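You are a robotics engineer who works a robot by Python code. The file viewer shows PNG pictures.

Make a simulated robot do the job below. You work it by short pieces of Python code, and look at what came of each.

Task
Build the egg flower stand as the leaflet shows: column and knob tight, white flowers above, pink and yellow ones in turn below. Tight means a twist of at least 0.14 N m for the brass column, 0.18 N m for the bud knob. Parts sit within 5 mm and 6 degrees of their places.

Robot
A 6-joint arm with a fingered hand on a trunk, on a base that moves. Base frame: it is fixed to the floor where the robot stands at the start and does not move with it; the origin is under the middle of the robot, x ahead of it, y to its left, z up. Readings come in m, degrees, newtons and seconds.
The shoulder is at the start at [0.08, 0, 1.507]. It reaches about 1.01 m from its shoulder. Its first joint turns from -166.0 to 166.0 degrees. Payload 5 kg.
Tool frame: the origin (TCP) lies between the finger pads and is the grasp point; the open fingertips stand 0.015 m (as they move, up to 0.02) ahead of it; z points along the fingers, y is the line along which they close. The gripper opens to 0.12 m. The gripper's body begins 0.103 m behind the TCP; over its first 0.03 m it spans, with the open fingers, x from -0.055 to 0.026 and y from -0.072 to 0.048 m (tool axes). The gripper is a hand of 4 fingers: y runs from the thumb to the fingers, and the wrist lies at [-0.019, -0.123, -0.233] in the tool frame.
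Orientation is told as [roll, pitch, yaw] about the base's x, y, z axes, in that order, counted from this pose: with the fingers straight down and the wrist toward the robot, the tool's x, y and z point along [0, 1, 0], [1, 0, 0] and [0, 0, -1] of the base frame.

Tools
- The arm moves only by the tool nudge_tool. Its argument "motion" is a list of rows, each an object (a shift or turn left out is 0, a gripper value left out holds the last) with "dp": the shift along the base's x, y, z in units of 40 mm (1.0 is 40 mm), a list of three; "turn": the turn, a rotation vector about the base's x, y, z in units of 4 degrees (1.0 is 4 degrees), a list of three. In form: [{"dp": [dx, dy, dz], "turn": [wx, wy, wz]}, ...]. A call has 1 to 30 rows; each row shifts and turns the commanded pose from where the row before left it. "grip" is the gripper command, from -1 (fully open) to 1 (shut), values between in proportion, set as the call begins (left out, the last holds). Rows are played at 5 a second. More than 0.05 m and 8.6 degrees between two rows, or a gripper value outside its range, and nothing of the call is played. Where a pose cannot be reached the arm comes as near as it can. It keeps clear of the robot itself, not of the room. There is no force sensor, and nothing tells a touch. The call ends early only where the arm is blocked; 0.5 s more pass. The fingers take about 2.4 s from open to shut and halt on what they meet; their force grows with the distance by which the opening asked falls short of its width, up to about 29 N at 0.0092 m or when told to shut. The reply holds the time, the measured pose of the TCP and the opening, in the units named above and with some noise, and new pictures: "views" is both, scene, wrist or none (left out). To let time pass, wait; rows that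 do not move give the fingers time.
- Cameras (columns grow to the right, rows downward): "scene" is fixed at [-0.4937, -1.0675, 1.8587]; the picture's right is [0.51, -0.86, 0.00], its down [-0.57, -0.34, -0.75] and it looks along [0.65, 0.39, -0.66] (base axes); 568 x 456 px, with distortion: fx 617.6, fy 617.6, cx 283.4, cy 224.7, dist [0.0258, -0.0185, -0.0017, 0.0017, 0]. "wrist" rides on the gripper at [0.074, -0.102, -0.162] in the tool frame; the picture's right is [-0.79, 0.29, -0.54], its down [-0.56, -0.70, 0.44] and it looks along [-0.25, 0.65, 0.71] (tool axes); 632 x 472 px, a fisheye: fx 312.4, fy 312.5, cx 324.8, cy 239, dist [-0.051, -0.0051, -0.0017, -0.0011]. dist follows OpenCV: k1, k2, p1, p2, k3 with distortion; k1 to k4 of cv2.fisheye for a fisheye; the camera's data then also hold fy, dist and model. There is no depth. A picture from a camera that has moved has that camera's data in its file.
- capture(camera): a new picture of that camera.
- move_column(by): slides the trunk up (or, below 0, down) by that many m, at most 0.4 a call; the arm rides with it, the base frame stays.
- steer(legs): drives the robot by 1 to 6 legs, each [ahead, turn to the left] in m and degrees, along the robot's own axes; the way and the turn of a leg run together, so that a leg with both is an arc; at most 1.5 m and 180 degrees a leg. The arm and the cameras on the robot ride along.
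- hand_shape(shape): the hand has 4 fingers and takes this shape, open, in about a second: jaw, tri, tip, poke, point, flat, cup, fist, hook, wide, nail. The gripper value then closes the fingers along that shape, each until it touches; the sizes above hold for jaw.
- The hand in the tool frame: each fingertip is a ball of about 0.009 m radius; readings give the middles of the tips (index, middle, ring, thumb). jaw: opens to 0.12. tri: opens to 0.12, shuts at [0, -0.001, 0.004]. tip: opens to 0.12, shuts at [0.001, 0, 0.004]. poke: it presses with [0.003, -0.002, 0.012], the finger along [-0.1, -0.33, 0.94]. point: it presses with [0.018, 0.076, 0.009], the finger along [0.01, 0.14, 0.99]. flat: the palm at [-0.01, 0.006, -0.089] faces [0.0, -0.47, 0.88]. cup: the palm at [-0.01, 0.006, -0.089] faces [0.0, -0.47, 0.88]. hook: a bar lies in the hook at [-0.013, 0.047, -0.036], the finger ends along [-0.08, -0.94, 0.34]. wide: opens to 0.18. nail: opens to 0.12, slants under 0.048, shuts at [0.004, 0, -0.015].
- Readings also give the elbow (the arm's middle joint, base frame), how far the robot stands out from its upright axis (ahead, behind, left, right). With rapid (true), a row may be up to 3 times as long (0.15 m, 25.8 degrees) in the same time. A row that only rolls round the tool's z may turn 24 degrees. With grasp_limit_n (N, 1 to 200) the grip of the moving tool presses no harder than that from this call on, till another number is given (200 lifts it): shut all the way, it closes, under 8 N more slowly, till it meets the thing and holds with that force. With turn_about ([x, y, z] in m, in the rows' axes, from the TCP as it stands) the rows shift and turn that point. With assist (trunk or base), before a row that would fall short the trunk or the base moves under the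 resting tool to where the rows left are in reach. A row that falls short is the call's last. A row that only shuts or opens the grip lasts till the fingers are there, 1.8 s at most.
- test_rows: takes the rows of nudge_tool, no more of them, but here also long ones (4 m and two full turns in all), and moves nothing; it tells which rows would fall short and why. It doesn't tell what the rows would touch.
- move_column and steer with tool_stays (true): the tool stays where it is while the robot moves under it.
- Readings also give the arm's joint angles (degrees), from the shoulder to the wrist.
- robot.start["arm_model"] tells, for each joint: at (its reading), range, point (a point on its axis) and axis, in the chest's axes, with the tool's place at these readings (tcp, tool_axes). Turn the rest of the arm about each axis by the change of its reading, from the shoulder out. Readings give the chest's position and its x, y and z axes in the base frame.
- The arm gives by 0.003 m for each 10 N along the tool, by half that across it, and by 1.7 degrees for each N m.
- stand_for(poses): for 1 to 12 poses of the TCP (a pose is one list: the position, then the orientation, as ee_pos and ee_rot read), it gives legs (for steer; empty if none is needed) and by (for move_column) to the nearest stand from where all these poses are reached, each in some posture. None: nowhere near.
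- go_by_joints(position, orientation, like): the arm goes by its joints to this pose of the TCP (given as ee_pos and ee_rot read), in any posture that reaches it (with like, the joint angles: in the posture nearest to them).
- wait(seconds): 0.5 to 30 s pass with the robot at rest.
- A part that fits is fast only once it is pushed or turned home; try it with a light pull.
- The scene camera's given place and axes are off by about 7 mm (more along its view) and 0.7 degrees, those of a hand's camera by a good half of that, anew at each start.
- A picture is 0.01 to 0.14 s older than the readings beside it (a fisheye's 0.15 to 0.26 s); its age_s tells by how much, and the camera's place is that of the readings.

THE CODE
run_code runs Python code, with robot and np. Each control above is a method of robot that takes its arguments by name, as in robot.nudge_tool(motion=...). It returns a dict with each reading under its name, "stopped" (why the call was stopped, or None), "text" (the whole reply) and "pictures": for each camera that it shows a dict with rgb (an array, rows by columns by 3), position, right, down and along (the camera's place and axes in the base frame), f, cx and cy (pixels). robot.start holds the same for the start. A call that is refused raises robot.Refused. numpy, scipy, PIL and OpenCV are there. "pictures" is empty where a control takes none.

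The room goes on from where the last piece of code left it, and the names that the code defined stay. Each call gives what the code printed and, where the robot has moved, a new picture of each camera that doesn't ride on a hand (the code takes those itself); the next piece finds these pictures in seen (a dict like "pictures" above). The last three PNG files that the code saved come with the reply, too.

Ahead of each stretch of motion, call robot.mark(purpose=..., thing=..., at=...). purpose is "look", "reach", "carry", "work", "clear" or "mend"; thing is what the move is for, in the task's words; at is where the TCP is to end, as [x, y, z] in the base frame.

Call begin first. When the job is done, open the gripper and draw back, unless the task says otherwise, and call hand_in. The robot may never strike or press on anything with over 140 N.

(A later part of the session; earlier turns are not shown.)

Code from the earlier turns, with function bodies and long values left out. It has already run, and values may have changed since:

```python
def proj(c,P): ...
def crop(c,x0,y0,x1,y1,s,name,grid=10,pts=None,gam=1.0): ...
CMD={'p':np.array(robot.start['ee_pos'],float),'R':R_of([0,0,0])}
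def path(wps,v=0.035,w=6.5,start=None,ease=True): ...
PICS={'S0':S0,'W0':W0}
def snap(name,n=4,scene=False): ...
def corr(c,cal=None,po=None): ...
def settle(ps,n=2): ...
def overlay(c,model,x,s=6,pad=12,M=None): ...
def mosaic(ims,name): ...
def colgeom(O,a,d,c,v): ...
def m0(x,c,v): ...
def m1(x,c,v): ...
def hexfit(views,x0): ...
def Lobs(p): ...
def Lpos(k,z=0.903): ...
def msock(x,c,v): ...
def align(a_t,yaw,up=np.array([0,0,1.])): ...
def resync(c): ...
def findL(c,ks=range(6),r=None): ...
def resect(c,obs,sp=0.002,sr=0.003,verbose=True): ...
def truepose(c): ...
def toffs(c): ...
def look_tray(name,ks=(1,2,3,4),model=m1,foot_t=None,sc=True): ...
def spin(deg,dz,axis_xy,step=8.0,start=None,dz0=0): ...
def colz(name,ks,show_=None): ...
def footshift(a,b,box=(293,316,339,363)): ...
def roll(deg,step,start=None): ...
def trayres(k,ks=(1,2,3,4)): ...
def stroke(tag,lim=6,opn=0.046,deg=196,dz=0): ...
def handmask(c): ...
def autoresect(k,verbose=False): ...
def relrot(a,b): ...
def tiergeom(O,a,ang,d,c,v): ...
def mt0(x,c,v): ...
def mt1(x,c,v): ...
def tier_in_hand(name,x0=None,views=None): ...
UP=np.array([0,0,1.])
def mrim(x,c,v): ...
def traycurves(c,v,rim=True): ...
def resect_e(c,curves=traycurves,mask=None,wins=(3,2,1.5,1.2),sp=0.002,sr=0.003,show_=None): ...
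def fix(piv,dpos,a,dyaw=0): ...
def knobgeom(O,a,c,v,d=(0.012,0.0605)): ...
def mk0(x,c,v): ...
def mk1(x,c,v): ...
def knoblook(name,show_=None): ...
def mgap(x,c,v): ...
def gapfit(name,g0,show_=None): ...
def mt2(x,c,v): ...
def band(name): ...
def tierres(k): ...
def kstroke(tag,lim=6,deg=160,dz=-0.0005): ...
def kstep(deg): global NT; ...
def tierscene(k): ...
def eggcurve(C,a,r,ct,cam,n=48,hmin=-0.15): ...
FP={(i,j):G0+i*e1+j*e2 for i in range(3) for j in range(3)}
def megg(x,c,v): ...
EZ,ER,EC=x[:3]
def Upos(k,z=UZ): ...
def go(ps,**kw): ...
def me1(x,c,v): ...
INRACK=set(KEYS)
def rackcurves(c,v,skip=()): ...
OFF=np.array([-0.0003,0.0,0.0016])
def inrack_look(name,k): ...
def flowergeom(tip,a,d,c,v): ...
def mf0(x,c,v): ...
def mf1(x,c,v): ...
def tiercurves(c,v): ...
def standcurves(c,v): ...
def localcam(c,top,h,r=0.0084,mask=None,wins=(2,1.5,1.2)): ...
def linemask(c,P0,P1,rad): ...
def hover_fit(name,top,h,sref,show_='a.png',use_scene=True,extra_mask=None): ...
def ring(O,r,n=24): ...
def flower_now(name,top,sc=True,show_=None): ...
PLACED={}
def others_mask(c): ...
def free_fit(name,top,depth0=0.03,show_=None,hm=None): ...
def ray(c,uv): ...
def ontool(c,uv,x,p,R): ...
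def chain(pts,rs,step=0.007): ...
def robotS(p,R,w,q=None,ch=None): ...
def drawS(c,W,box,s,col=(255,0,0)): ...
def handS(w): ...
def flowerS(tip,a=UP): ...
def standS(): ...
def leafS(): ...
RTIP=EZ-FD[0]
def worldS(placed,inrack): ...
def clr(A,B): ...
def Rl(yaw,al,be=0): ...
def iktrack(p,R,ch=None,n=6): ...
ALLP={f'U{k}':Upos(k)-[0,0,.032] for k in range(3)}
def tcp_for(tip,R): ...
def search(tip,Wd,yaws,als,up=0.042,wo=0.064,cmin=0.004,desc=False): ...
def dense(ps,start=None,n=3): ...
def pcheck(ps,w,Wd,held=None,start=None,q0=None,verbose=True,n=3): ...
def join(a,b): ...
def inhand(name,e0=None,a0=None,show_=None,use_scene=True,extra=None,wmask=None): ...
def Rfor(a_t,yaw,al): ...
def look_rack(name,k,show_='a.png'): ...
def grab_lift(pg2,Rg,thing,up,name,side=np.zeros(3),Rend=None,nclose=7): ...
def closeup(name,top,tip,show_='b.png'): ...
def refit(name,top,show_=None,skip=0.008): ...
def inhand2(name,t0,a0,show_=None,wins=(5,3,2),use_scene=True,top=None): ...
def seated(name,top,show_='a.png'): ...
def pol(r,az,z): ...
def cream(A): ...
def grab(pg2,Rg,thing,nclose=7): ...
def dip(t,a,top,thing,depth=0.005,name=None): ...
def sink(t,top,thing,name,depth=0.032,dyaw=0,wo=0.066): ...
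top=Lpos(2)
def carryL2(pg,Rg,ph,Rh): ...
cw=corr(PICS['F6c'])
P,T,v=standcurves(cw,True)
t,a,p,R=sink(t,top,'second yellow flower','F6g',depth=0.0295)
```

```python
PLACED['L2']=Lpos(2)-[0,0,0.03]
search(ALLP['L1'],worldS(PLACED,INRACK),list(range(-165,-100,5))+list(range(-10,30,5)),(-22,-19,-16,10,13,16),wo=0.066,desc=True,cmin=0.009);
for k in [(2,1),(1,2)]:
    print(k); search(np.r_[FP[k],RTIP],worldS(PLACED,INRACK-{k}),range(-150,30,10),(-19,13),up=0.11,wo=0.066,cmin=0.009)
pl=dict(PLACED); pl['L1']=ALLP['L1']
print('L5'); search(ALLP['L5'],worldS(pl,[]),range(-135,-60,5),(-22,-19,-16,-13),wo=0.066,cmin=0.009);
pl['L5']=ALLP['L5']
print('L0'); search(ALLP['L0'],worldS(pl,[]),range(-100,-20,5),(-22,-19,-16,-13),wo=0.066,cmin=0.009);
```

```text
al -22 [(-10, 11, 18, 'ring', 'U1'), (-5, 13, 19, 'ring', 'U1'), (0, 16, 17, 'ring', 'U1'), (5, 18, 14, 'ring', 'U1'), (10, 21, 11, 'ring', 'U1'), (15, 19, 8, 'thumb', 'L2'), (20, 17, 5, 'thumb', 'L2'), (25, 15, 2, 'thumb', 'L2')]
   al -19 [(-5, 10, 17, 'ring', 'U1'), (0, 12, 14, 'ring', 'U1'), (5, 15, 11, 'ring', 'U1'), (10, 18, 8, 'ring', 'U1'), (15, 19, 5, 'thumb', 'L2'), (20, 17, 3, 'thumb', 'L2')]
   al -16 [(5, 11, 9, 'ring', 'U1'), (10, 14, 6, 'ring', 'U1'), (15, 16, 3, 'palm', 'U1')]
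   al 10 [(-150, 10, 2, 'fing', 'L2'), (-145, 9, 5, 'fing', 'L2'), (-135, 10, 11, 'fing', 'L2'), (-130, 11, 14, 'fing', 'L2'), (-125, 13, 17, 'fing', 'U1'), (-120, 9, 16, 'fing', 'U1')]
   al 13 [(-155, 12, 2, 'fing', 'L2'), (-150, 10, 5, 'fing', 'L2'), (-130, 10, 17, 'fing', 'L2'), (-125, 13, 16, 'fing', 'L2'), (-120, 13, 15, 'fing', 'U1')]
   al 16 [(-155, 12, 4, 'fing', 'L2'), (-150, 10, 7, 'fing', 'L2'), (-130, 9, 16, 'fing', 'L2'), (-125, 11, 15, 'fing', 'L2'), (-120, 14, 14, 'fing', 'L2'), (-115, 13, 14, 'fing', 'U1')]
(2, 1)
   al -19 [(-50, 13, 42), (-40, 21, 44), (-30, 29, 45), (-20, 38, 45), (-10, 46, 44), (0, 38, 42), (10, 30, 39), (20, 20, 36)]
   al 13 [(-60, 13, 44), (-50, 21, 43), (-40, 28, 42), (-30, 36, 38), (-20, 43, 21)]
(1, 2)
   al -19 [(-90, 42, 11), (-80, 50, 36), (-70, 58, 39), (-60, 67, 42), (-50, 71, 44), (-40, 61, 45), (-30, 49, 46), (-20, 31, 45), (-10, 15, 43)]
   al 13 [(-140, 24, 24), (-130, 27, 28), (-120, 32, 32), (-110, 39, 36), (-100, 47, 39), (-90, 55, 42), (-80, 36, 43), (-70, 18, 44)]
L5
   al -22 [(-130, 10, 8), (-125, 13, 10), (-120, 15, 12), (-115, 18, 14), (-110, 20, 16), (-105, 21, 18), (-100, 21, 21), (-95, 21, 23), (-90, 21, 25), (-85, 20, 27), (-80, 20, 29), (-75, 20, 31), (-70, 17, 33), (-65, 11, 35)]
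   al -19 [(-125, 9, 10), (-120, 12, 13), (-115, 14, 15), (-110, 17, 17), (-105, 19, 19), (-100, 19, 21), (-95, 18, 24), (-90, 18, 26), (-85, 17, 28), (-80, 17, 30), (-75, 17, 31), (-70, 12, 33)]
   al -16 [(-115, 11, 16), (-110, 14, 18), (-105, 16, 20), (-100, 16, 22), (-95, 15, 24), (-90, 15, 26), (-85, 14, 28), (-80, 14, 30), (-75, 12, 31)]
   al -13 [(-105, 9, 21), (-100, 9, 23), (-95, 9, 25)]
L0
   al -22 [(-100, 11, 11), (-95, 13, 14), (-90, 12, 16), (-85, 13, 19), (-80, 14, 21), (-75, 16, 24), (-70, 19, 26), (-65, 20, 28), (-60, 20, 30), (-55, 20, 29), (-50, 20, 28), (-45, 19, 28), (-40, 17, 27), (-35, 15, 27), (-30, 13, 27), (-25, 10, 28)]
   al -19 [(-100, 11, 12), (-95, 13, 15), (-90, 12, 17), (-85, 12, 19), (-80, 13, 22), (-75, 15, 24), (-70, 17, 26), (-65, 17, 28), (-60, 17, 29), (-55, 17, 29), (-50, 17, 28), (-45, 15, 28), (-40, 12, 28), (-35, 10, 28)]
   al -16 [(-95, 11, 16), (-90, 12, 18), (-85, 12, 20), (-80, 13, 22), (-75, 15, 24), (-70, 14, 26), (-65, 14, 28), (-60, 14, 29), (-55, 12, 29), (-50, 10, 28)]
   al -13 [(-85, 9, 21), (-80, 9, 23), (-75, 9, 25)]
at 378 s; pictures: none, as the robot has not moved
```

```python
k=(1,2); AL=13; Rg=Rl(-115,AL); pg=tcp_for(np.r_[FP[k],RTIP],Rg)-OFF+[0.0008,0.0005,0.0016]; print(pg)
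p0=CMD['p'].copy(); R0=CMD['R'].copy()
pre=pg+[0,0,0.055]
ps=path([(p0-0.035*R0[:,2],R0),(p0-0.058*R0[:,2]+[0.0,0.014,0],Rl(-134,9)),(pol(0.155,112,1.09),Rl(-122,10)),(pol(0.178,80,1.085),Rl(-110,11)),(pol(0.205,35,1.085),Rl(-108,12)),(pre+[-0.02,0.03,0.035],Rl(-113,AL)),(pre,Rg)],v=0.04)
ps=join(ps,path([(pg,Rg)],v=0.016,start=ps[-1]))
Wd=worldS(PLACED,INRACK-{k})
q=pcheck(ps,0.066,Wd)
f=flowerS(np.r_[FP[k],RTIP]); print([round(clr(robotS(p+OFF,R,0.066),(f,np.array(['f']*len(f))))[0]*1000) for p,R in ps[-7:]])
ht=(Rg.T@(np.r_[FP[k],RTIP]-pg-OFF),Rg.T@UP)
top=Lpos(1); Rh=Rl(-124,AL); ph=top+[0,0,0.009]-Rh@ht[0]-OFF; print(ph)
def carryL1(pg,Rg,ph,Rh):
    ps=path([(pg+[0,0,0.05],Rg)],v=0.014,start=(pg,Rg))[:-1]
    return ps+path([(pg+[-0.004,0.005,0.088],Rg),(pol(0.215,20,1.078),Rl(-112,AL)),(pol(0.178,55,1.076),Rl(-114,AL)),(pol(0.135,80,1.072),Rl(-122,AL)),(ph,Rh)],v=0.028,start=ps[-1])
ps3=carryL1(pg,Rg,ph,Rh); q2=pcheck(ps3,0.05,Wd,held=ht,start=(pg,Rg),q0=q)
pe=ph-[0,0,0.039]; ps4=path([(pe,Rh)],v=0.008,start=ps3[-1]); q3=pcheck(ps4,0.05,Wd,start=ps3[-1],q0=q2)
ps5=path([(pe-0.035*Rh[:,2],Rh),(pe-0.058*Rh[:,2]+[0.006,0.016,0],Rh)],v=0.01,start=ps4[-1]); pcheck(ps5,0.065,Wd,start=ps4[-1],q0=q3);
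```

```text
[ 0.5959 -0.8369  0.9664]
rows 22 margin 6.1 err 0.0 q end [ 35.  34.   0.  55. -31. -64.  77.]
 hand: [(4, 'fing', 'L2'), (12, 'fing', 'L2'), (18, 'fing', 'L2'), (19, 'fing', 'L2'), 37, 47, 35, 32, 34, 38, 53, 56, 60, 71, 90, 93, 68, 54, 46, 41, 37, 35]
[53, 36, 26, 14, 7, 3, 3]
[ 0.3357 -0.6329  1.0676]
rows 22 margin 14.3 err 0.0 q end [ 45.  -8.   0. 130. -28. -93.  60.]
 hand: [40, 43, 47, 52, 58, 68, 84, 94, 104, 95, 81, 70, 61, 54, 52, 46, 37, 26, (16, 'fing', 'U1'), (16, 'fing', 'U1'), (18, 'fing', 'U1'), (16, 'fing', 'U1')]
 flower: [53, 54, 56, 59, 63, 71, 76, 75, 78, 86, 101, 109, 99, 91, 78, 74, 77, 79, 55, 34, (15, 'stand'), (9, 'stand')]
rows 6 margin 17.5 err 0.0 q end [ 45. -10.   0. 125. -28. -87.  63.]
 hand: [(16, 'fing', 'U1'), (17, 'fing', 'U1'), (19, 'fing', 'U1'), 21, (20, 'fing', 'L2'), (18, 'fing', 'L2')]
rows 8 margin 12.2 err 0.0 q end [ 43. -10.   0. 135. -29. -96.  60.]
 hand: [(15, 'fing', 'L2'), (16, 'fing', 'L2'), (17, 'fing', 'L2'), 21, 25, 26, 27, 29]
at 378 s; pictures: none, as the robot has not moved
```

```python
robot.mark(purpose='reach',thing='second pink flower',at=[float(x) for x in pg])
go(settle(ps,2))
x,p,R=look_rack('F7a',k)
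```

```text
t 383.3 pos [0.5938, -0.8362, 0.9679] rot [13.1, 0.0, -115.1] w 0.0658 err mm [-2.1  0.7  1.5] deg [-0.04 -0.09 -0.1 ] q [34.7, 33.4, 0.0, 55.7, -31.3, -64.7, 77.0] stopped None
po [-0.5 -0.7  1.4  0.3  0.1  0.1] ([39], 0.1)
[ 0.5953 -0.8372  0.9661] (array([-0.0006, -0.0003, -0.0003]), array([ 0.0421, -0.2   , -0.1793]))
  egg [ 0.5956 -0.8378  0.9695] in tool mm [ 1.3  0.4 -3.2] ([1], 0.0)
  tips radial [0.0435 0.0431 0.0441] above equator [-0.0058 -0.0093 -0.0059]
at 383 s; pictures: scene, a.png
```

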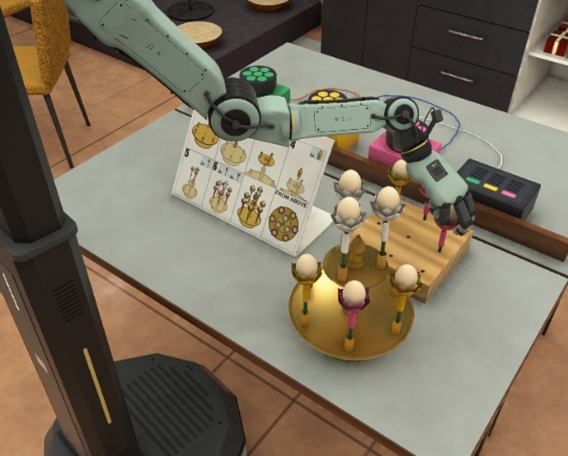

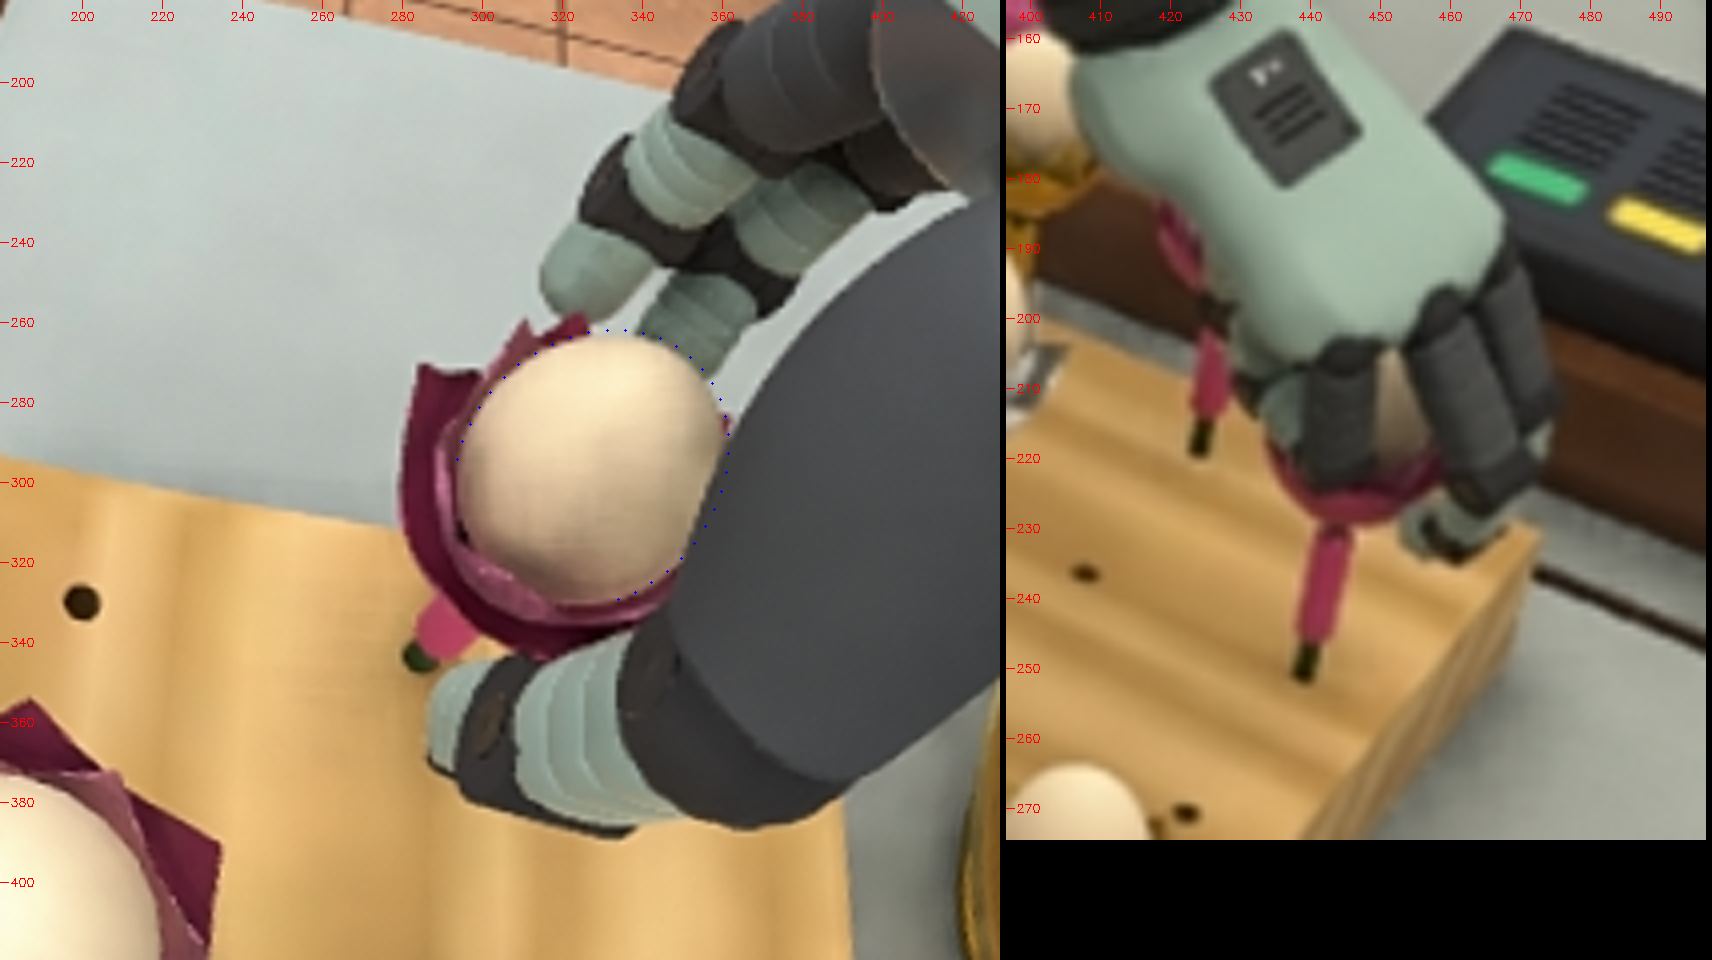

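```python
pg2=pg.copy()
fl_t,fl_a=Rg.T@(np.r_[FP[k],RTIP]-(p+pg2-pg)),Rg.T@UP
ph=top+[0,0,0.009]-Rh@fl_t-OFF
ps=carryL1(pg2,Rg,ph,Rh); pcheck(ps,0.05,Wd,held=(fl_t,fl_a))
grab(pg2,Rg,'second pink flower')
robot.mark(purpose='carry',thing='second pink flower',at=[float(x) for x in ph])
go(settle(ps,3)); INRACK.discard(k)
snap('F7c',4,scene=True)
tip,a,p,R=flower_now('F7c',top); t,a,p,R=inhand2('F7c',tip,a,'a.png',top=top); closeup('F7c',top,t)
```

```text
rows 22 margin 14.3 err 0.0 q end [ 45.  -8.   0. 129. -28. -93.  60.]
 hand: [40, 43, 47, 52, 58, 68, 84, 94, 104, 94, 81, 70, 61, 54, 52, 46, 37, 26, (16, 'fing', 'U1'), (15, 'fing', 'U1'), (18, 'fing', 'U1'), (17, 'fing', 'U1')]
 flower: [53, 54, 56, 59, 64, 72, 75, 75, 78, 87, 101, 109, 99, 91, 78, 74, 77, 79, 56, 35, (15, 'stand'), (9, 'stand')]
t 385.4 pos [0.5938, -0.8362, 0.968] rot [13.1, 0.0, -115.1] w 0.0504 err mm [-2.1  0.7  1.6] deg [-0.04 -0.09 -0.1 ] q [34.7, 33.4, 0.0, 55.7, -31.3, -64.7, 77.1] stopped None
[[0.0108, 0.0348, 0.0055], [-0.0113, 0.0321, 0.0042], [-0.0324, -0.0068, -0.0761], [-0.0004, -0.0375, 0.0042]]
t 390.7 pos [0.3337, -0.6294, 1.0646] rot [13.0, -0.3, -123.8] w 0.05 err mm [-1.6  3.8 -1.1] deg [-0.25  0.17  0.2 ] q [44.5, -8.6, 0.0, 129.8, -27.8, -92.2, 60.1] stopped None
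po [-0.3  0.5  0.  -5.5 -3.8  0.1] ([217], 0.26)
offs mm [-0.7  2.3 -1.4] [ 0.02 -0.03  0.12] tip-socket mm [-0.4  2.3  6. ] tilt [-0. -0.]
tip_t [-35.6   1.6 151.6] egg_t [ 1.8 -0.1 -2.6] tilt [0.82 0.13] scene off [0. 0. 0.] tip-socket [-2.   2.   5.6]
tip_t [-35.6   1.6 151.8] egg_t [ 1.7  0.  -2.5] tilt [0.77 0.14] scene off [ 0.1 -0.2 -0. ] tip-socket [-1.9  1.9  5.4]
([51, 20], 0.17)
wrist: socket, tip, tip foot [[272.18, 354.33], [275.23, 354.58], [274.2, 355.66]] 
scene: [[309.01, 274.38], [307.88, 272.85], [307.81, 274.62]]
wrist px per mm x,y,z [[-0.85, 0.12], [0.2, 0.84], [0.18, -0.2]]
scene px per mm x,y,z [[0.23, -0.29], [-0.41, -0.17], [0.01, -0.32]]
at 391 s; pictures: scene, a.png, b.png
```

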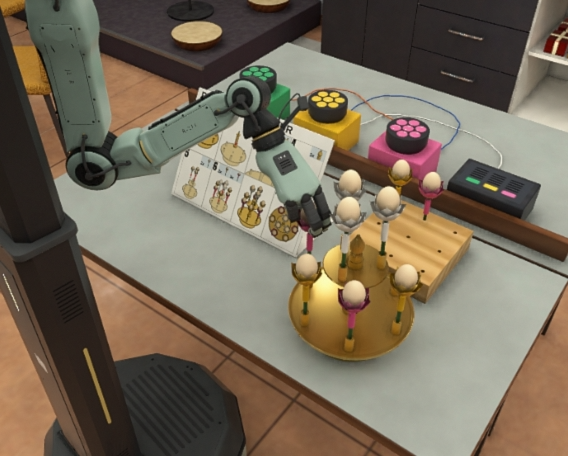

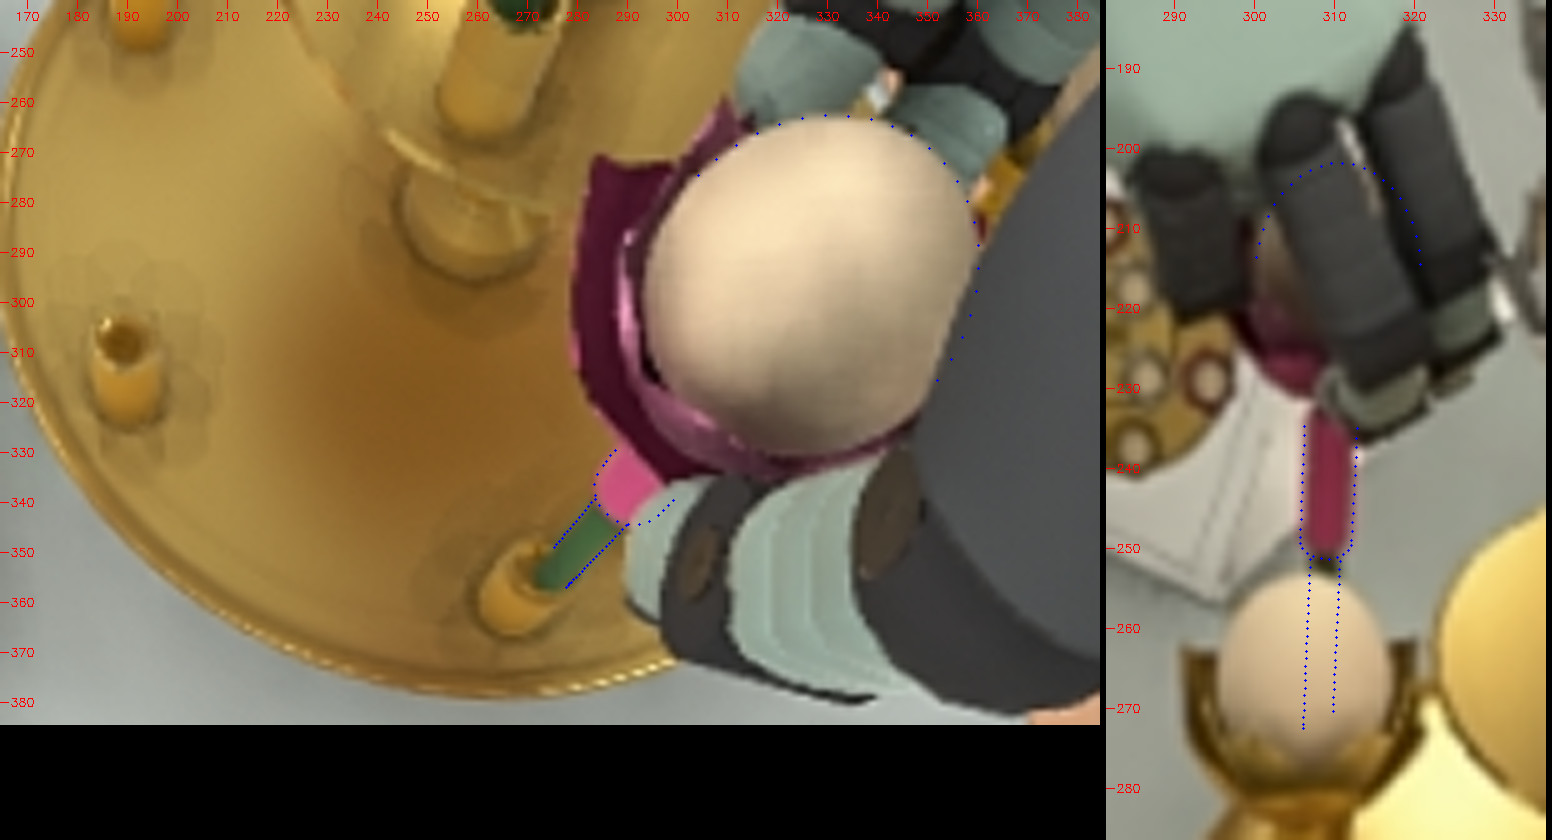

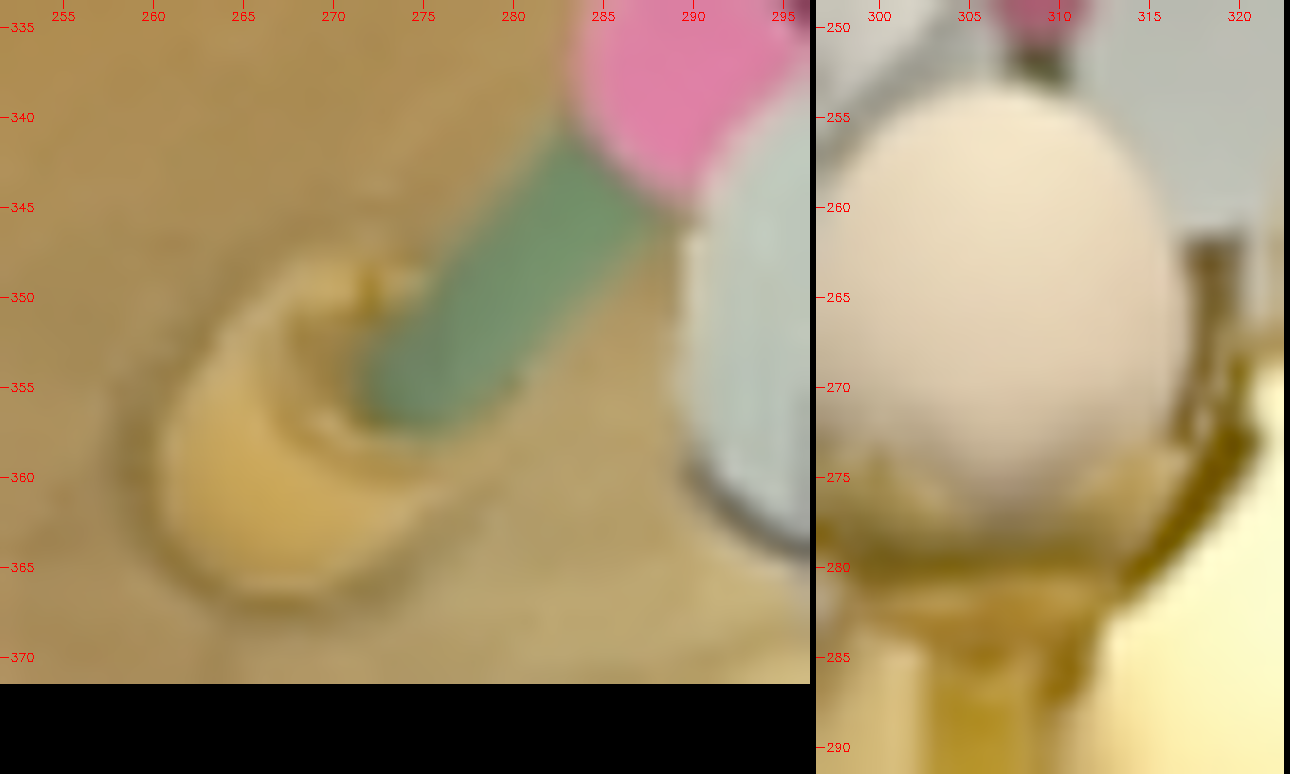

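```python
t=top+[-0.0016,0.002,0.0055]
fl_t,fl_a=R.T@(t-p),R.T@a
t,a,p,R=dip(t,a,top,'second pink flower',depth=0.007,name='F7d')
```

```text
t 392.2 pos [0.3326, -0.6367, 1.0538] rot [13.3, 0.5, -124.0] w 0.0499 err mm [-2.2 -1.2  0.6] deg [ 0.11  0.24 -0.  ] q [46.0, -8.4, 0.0, 127.7, -26.3, -90.3, 60.2] stopped None
po [-0.4  0.5  0.6 -4.  -2.3 -1. ] ([195], 0.26)
offs mm [-0.7 -2.4 -0.8] [0.32 0.05 0.11] tip-socket mm [-0.2 -3.8 -6.4] tilt [ 0.1 -0.3]
tip_t [-37.5   0.1 150.7] egg_t [ 1.9 -0.3 -3. ] tilt [ 0.49 -1.09] scene off [0. 0. 0.] tip-socket [-1.4 -1.5 -5.9]
tip_t [-37.5   0.2 150.8] egg_t [ 1.9 -0.3 -3. ] tilt [ 0.51 -1.07] scene off [ 0. -0. -0.] tip-socket [-1.4 -1.6 -6. ]
([42, 13], 0.08)
wrist: socket, tip, tip foot [[276.81, 356.77], [276.6, 356.36], [277.74, 355.21]] 
scene: [[309.01, 274.38], [309.25, 276.99], [309.33, 275.06]]
wrist px per mm x,y,z [[-0.88, 0.13], [0.21, 0.87], [0.19, -0.19]]
scene px per mm x,y,z [[0.23, -0.29], [-0.41, -0.17], [0.01, -0.32]]
at 392 s; pictures: scene, a.png, b.png
```

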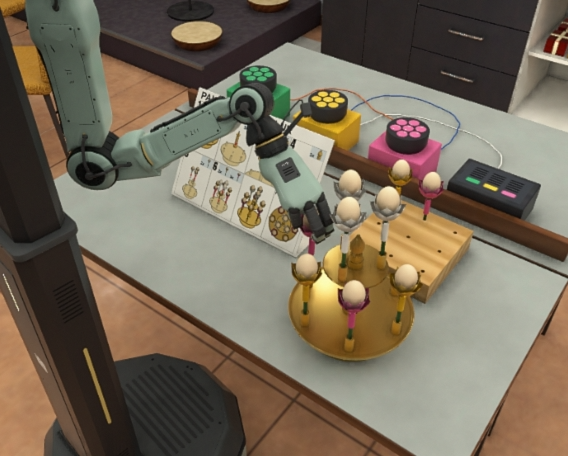

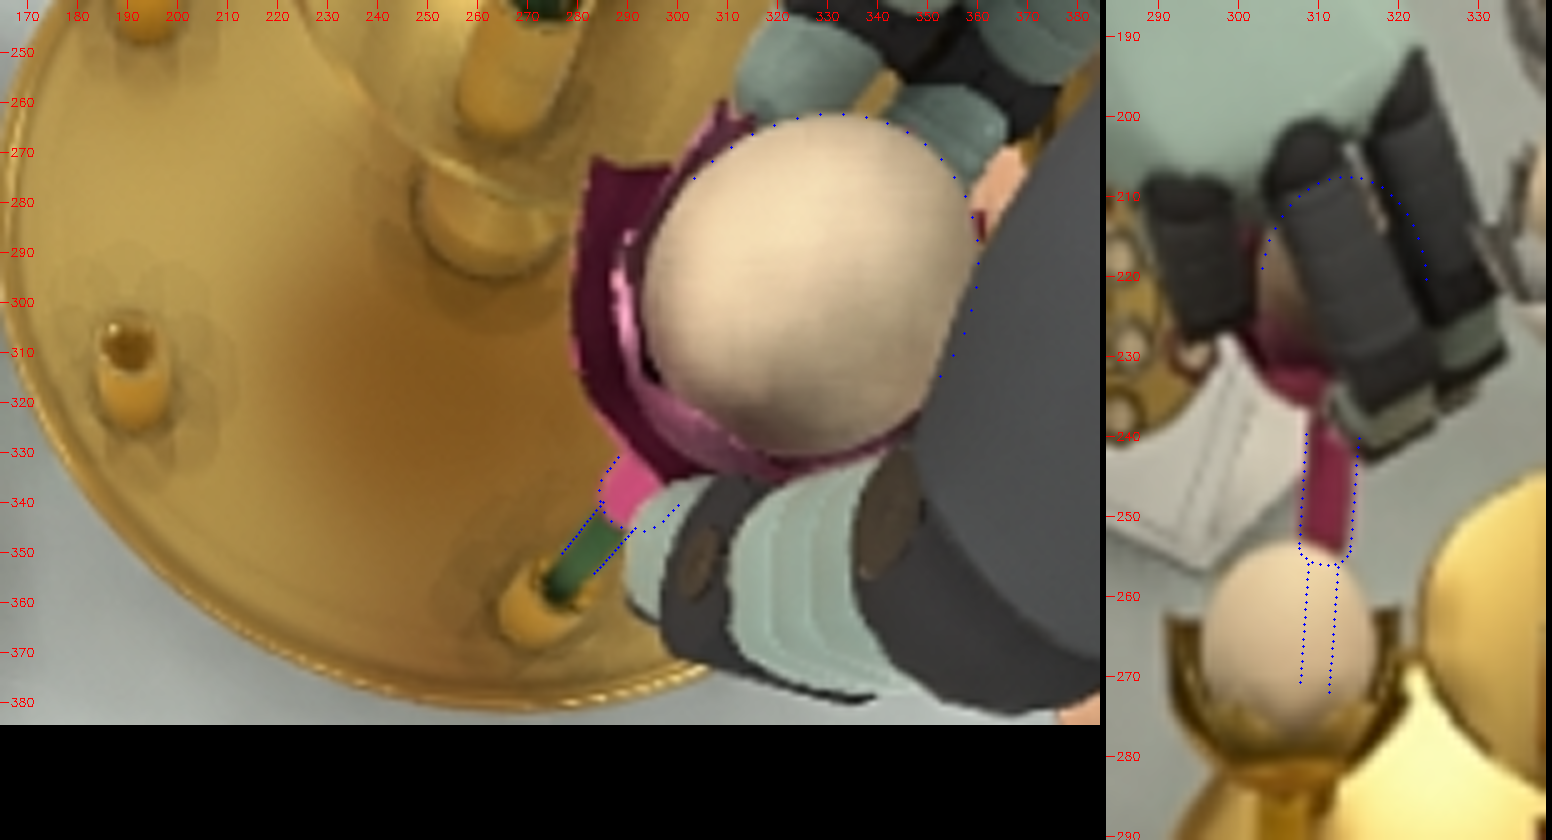

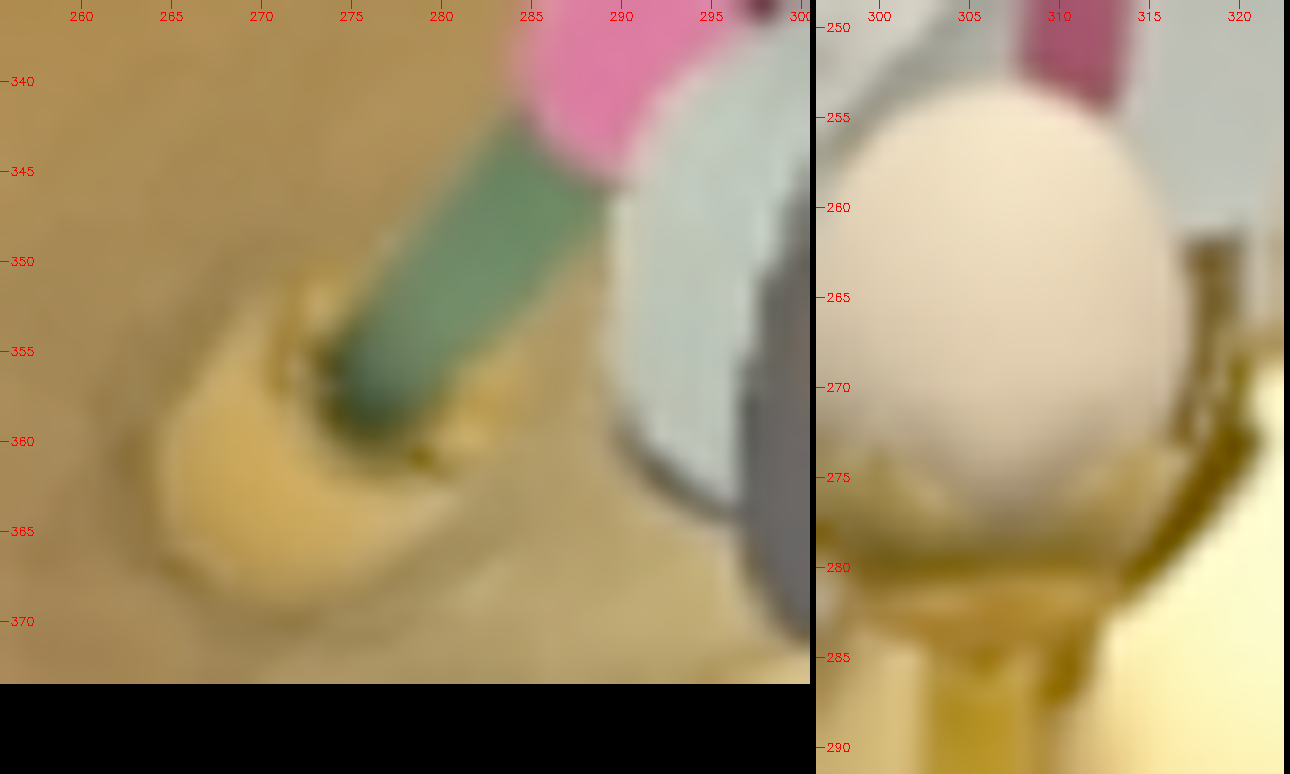

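```python
t2=top+np.array([0.0003,-0.0045,-0.006])
t,a,p,R=sink(t2,top,'second pink flower','F7g',depth=0.0295,wo=0.065)
```

```text
rows 6 margin 19.2 err 0.0 q end [ 45. -10.   0. 125. -27. -86.  63.]
 hand: [(19, 'fing', 'U1'), 20, (18, 'fing', 'L2'), (16, 'fing', 'L2'), (15, 'fing', 'L2'), (14, 'fing', 'L2')]
t 393.7 pos [0.3314, -0.6329, 1.0299] rot [13.3, 0.4, -123.9] w 0.0501 err mm [-3.2 -0.5  0.2] deg [0.03 0.3  0.1 ] q [45.5, -10.3, 0.0, 125.2, -26.7, -86.3, 62.5] stopped None
t 395.3 pos [0.3313, -0.6327, 1.0301] rot [13.3, 0.5, -123.9] w 0.0657 err mm [-3.3 -0.3  0.4] deg [0.11 0.24 0.1 ] q [45.6, -10.3, 0.0, 125.3, -26.7, -86.4, 62.4] stopped None
held:
po [ 0.3 -1.4 -0.3 -4.4 -2.7 -0.5] ([227], 0.26)
depth mm 26.2 tilt [-0.2 -0.1] sd [0.0017 0.0084 0.007 ] ([26], 0.15)
tip_t [-34.2   1.3 150. ] egg_t [ 2.4 -1.4 -4.4] tilt [0.16 0.26] scene off [0. 0. 0.] tip-socket [ -0.6  -0.5 -26.6]
tip_t [-34.2   1.2 150. ] egg_t [ 2.4 -1.4 -4.4] tilt [0.16 0.24] scene off [-0.  0. -0.] tip-socket [ -0.6  -0.5 -26.6]
([24, 1], 0.09)
free:
po [-0.2 -1.   0.7 -4.5 -3.6 -0.5] ([219], 0.27)
depth mm 29.6 tilt [-0.1 -0.7] sd [0.0018 0.0095 0.0086] ([22], 0.12)
tip_t [-34.9   1.6 152.5] egg_t [ 2.6 -0.5 -1.7] tilt [ 0.23 -0.15] scene off [0. 0. 0.] tip-socket [ -0.6  -0.6 -30.2]
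tip_t [-34.9   1.6 152.6] egg_t [ 2.6 -0.5 -1.7] tilt [ 0.23 -0.15] scene off [0. 0. 0.] tip-socket [ -0.6  -0.7 -30.2]
([27, 0], 0.14)
at 395 s; pictures: scene, a.png
```

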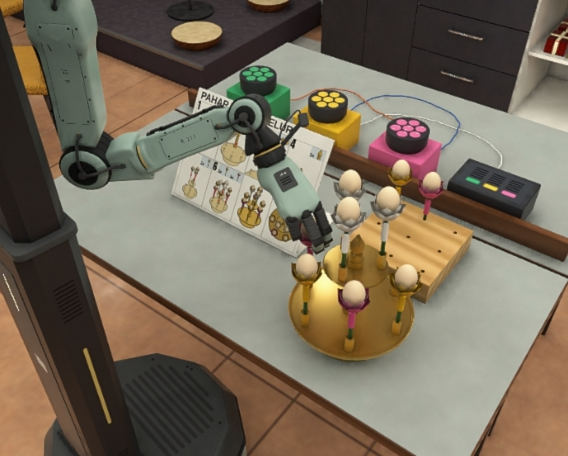

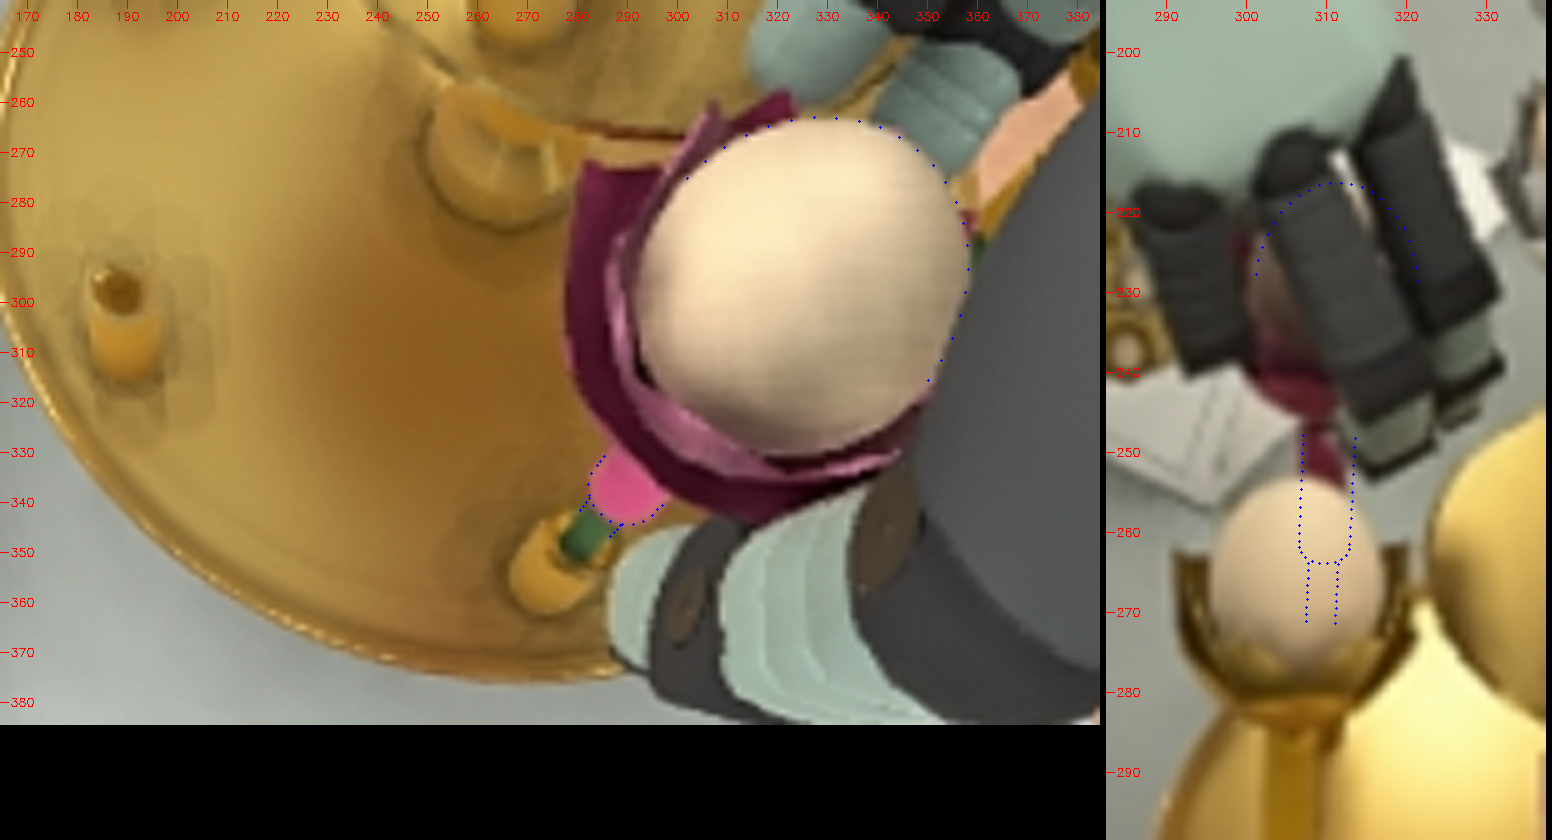

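```python
PLACED['L1']=Lpos(1)-[0,0,0.03]
k=(2,1); AL=-18; Rg=Rl(-40,AL); ET=np.array([-0.0003,0,-0.0025]); OFF2=np.array([-0.0007,-0.0004,0.0002])
pg=np.r_[FP[k],EZ]-Rg@ET-OFF2; print(pg)
p0=CMD['p'].copy(); R0=CMD['R'].copy()
pre=pg+[0,0,0.055]
ps=path([(p0-0.035*R0[:,2],R0),(p0-0.058*R0[:,2]+[0.008,0.016,0],Rl(-122,13)),(pol(0.185,55,1.09),Rl(-105,8)),(np.array([0.56,-0.69,1.095]),Rl(-70,-6)),(pre+[-0.022,0.01,0.035],Rl(-44,AL+1)),(pre,Rg)],v=0.04)
ps=join(ps,path([(pg,Rg)],v=0.016,start=ps[-1]))
Wd=worldS(PLACED,INRACK-{k})
q=pcheck(ps,0.0657,Wd)
f=flowerS(np.r_[FP[k],RTIP]); print([round(clr(robotS(p+OFF2,R,0.0657),(f,np.array(['f']*len(f))))[0]*1000) for p,R in ps[-7:]])
ht=(Rg.T@(np.r_[FP[k],RTIP]-pg-OFF2),Rg.T@UP)
top=Lpos(5); Rh=Rl(-96,AL); ph=top+[0,0,0.008]-Rh@ht[0]-OFF2; print(ph)
def carryL5(pg,Rg,ph,Rh):
    ps=path([(pg+[0,0,0.05],Rg)],v=0.014,start=(pg,Rg))[:-1]
    return ps+path([(pg+[-0.006,-0.002,0.088],Rg),(np.array([0.56,-0.80,1.076]),Rl(-66,AL)),(pol(0.135,328,1.072),Rl(-92,AL)),(ph,Rh)],v=0.028,start=ps[-1])
ps3=carryL5(pg,Rg,ph,Rh); q2=pcheck(ps3,0.05,Wd,held=ht,start=(pg,Rg),q0=q)
pe=ph-[0,0,0.038]; ps4=path([(pe,Rh)],v=0.008,start=ps3[-1]); q3=pcheck(ps4,0.066,Wd,start=ps3[-1],q0=q2)
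```

```text
[ 0.6862 -0.7658  0.9669]
rows 21 margin 11.4 err 0.0 q end [ 28.  32.   0.  58. -15. -53.  -5.]
 hand: [(4, 'fing', 'L1'), (12, 'fing', 'L1'), (13, 'fing', 'L1'), (7, 'fing', 'U1'), (17, 'fing', 'U1'), 33, 53, 63, 77, 93, 96, 101, 106, 96, 84, 62, 47, 38, 32, 26, 23]
[46, 32, 24, 13, 6, 3, 3]
[ 0.4109 -0.8026  1.0671]
rows 17 margin 24.7 err 0.0 q end [ 43.  24.   0.  90. -34. -90.  24.]
 hand: [24, 28, 33, 39, 46, 59, 77, 93, 112, 132, 125, 116, 104, 78, 52, 28, (17, 'ring', 'U0')]
 flower: [(19, '(2, 0)'), 20, 23, 27, 33, 44, 48, 61, 80, 102, 125, 115, 88, 62, 37, (16, 'stand'), (9, 'stand')]
rows 6 margin 24.9 err 0.0 q end [ 43.  23.   0.  85. -34. -86.  28.]
 hand: [(17, 'ring', 'U0'), (19, 'ring', 'U0'), 22, 21, (20, 'palm', 'U0'), (19, 'palm', 'U0')]
at 395 s; pictures: none, as the robot has not moved
```

```python
ps=path([(p0-0.035*R0[:,2],R0),(p0-0.06*R0[:,2]+[0.003,0.016,0],Rl(-123,13)),(pol(0.172,78,1.09),Rl(-116,11)),(pol(0.2,48,1.09),Rl(-100,6)),(np.array([0.56,-0.68,1.095]),Rl(-70,-6)),(pre+[-0.022,0.01,0.035],Rl(-44,AL+1)),(pre,Rg)],v=0.038)
ps=join(ps,path([(pg,Rg)],v=0.016,start=ps[-1]))
q=pcheck(ps,0.0657,Wd,n=6)
print([p.round(3).tolist() for p,R in ps[:6]])
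```

```text
rows 22 margin 9.2 err 0.0 q end [ 28.  32.   0.  58. -15. -53.  -5.]
 hand: [(3, 'fing', 'L1'), (10, 'fing', 'L1'), (17, 'fing', 'L1'), (17, 'fing', 'L1'), 22, 30, 40, 62, 71, 84, 86, 89, 93, 101, 94, 82, 61, 47, 38, 32, 26, 23]
[[0.33, -0.631, 1.047], [0.326, -0.619, 1.081], [0.336, -0.588, 1.089], [0.366, -0.572, 1.09], [0.401, -0.577, 1.09], [0.437, -0.585, 1.09]]
at 395 s; pictures: none, as the robot has not moved
```

```python
robot.mark(purpose='reach',thing='third pink flower',at=[float(x) for x in pg])
go(settle(ps,2))
x,p,R=look_rack('F8a',k)
```

```text
t 400.2 pos [0.6856, -0.7662, 0.9672] rot [-18.1, 0.0, -40.0] w 0.0657 err mm [-0.6 -0.4  0.3] deg [-0.08  0.06 -0.  ] q [28.5, 32.3, 0.0, 58.5, -15.2, -52.6, -4.7] stopped None
po [-0.5  1.3  2.6 -0.2  0.  -0.1] ([18], 0.22)
[ 0.6851 -0.7682  0.9658] (array([-0.0012, -0.0023, -0.0011]), array([ 0.0425, -0.0942,  0.0498]))
  egg [ 0.6859 -0.7659  0.9696] in tool mm [ 1.  -0.9 -4.3] ([0], 0.0)
  tips radial [0.0424 0.0453 0.0418] above equator [-0.0123 -0.0045 -0.0072]
at 400 s; pictures: scene, a.png
```

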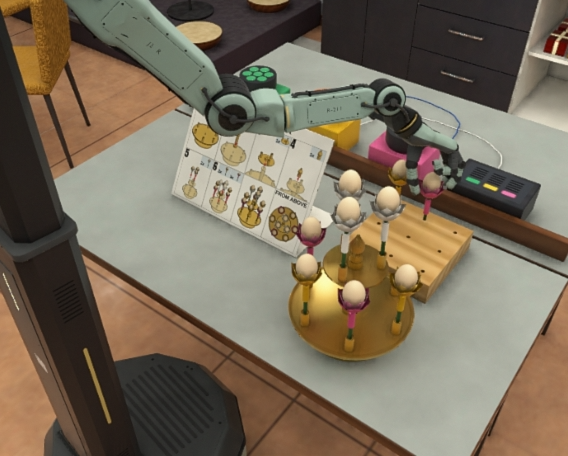

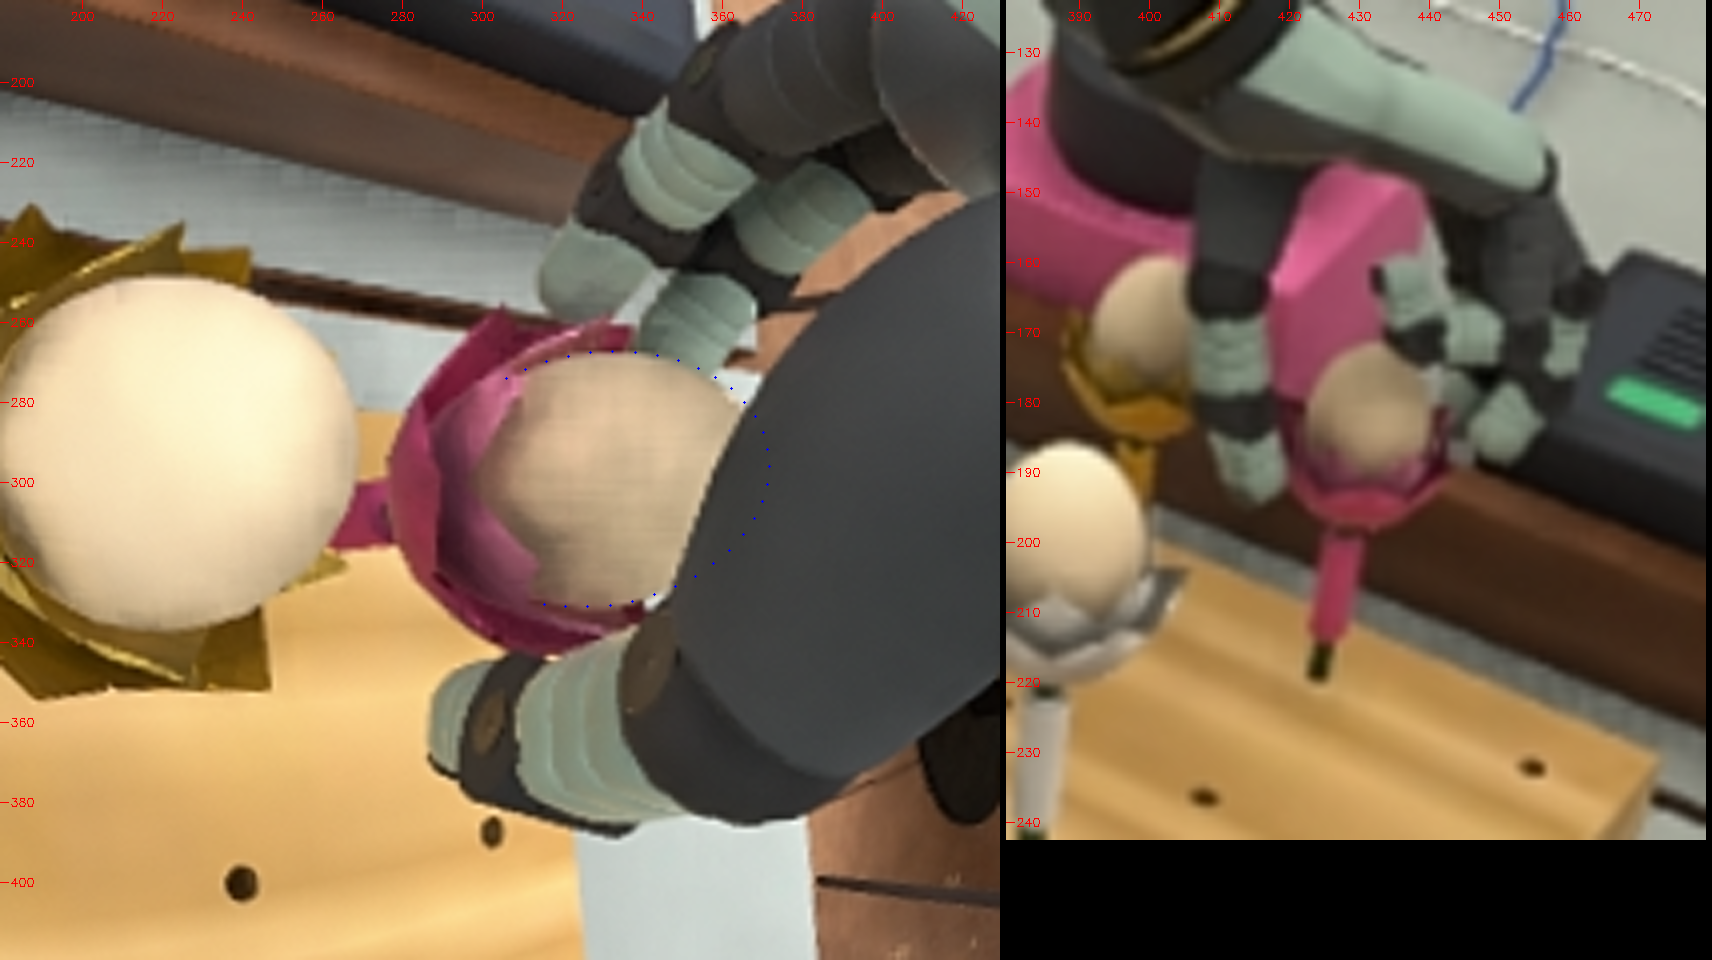

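```python
pg2=pg+Rg@np.array([0.0008,-0.0007,-0.0013])
fl_t,fl_a=Rg.T@(np.r_[FP[k],RTIP]-(p+pg2-pg)),Rg.T@UP
ph=top+[0,0,0.008]-Rh@fl_t-OFF2
ps=carryL5(pg2,Rg,ph,Rh); pcheck(ps,0.05,Wd,held=(fl_t,fl_a))
grab(pg2,Rg,'third pink flower')
robot.mark(purpose='carry',thing='third pink flower',at=[float(x) for x in ph])
go(settle(ps,3)); INRACK.discard(k)
snap('F8c',4,scene=True)
tip,a,p,R=flower_now('F8c',top); t,a,p,R=inhand2('F8c',tip,a,'a.png',top=top); closeup('F8c',top,t)
```

```text
rows 17 margin 24.8 err 0.0 q end [ 43.  24.   0.  90. -34. -90.  24.]
 hand: [24, 27, 32, 38, 45, 59, 77, 93, 112, 132, 125, 116, 104, 77, 52, 28, (16, 'ring', 'U0')]
 flower: [(18, '(2, 0)'), (18, '(2, 0)'), 21, 26, 32, 42, 47, 59, 79, 102, 125, 115, 88, 62, 37, (16, 'stand'), (9, 'stand')]
t 402.1 pos [0.6857, -0.7663, 0.9677] rot [-18.1, -0.1, -40.0] w 0.0506 err mm [-0.8 -1.8 -0.2] deg [-0.14 -0.01 -0.  ] q [28.4, 32.1, 0.0, 58.9, -15.2, -52.8, -4.7] stopped None
[[0.0118, 0.0327, 0.0051], [-0.0105, 0.035, 0.0048], [-0.0327, -0.0066, -0.0752], [-0.0005, -0.0363, 0.0042]]
t 406.2 pos [0.409, -0.8017, 1.0652] rot [-18.3, 0.1, -96.0] w 0.0506 err mm [-1.3  1.  -1.5] deg [0.13 0.29 0.  ] q [43.0, 23.7, 0.0, 89.4, -34.5, -90.2, 24.3] stopped None
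po [-0.3  1.2 -0.1 -0.7 -2.4 -0.4] ([201], 0.24)
offs mm [-0.6 -0.4 -1.4] [0.2  0.1  0.14] tip-socket mm [-0.2  0.5  6.4] tilt [ 0.1 -0.2]
tip_t [ 46.4  -2.4 148.8] egg_t [-0.2  0.4 -2.9] tilt [ 0.94 -1.29] scene off [0. 0. 0.] tip-socket [-2.9  3.   6.5]
tip_t [ 46.7  -2.6 148.5] egg_t [-0.2  0.3 -3.1] tilt [ 0.79 -1.34] scene off [ 0.1 -0.6  0.1] tip-socket [-2.5  3.2  6.7]
([78, 27], 0.22)
wrist: socket, tip, tip foot [[205.23, 315.88], [208.97, 319.45], [206.01, 319.67]] 
scene: [[395.94, 281.91], [394.45, 279.91], [394.07, 282.09]]
wrist px per mm x,y,z [[-0.74, -0.47], [-0.34, 0.82], [0.43, -0.04]]
scene px per mm x,y,z [[0.19, -0.29], [-0.44, -0.18], [0.06, -0.33]]
at 406 s; pictures: scene, a.png, b.png
```

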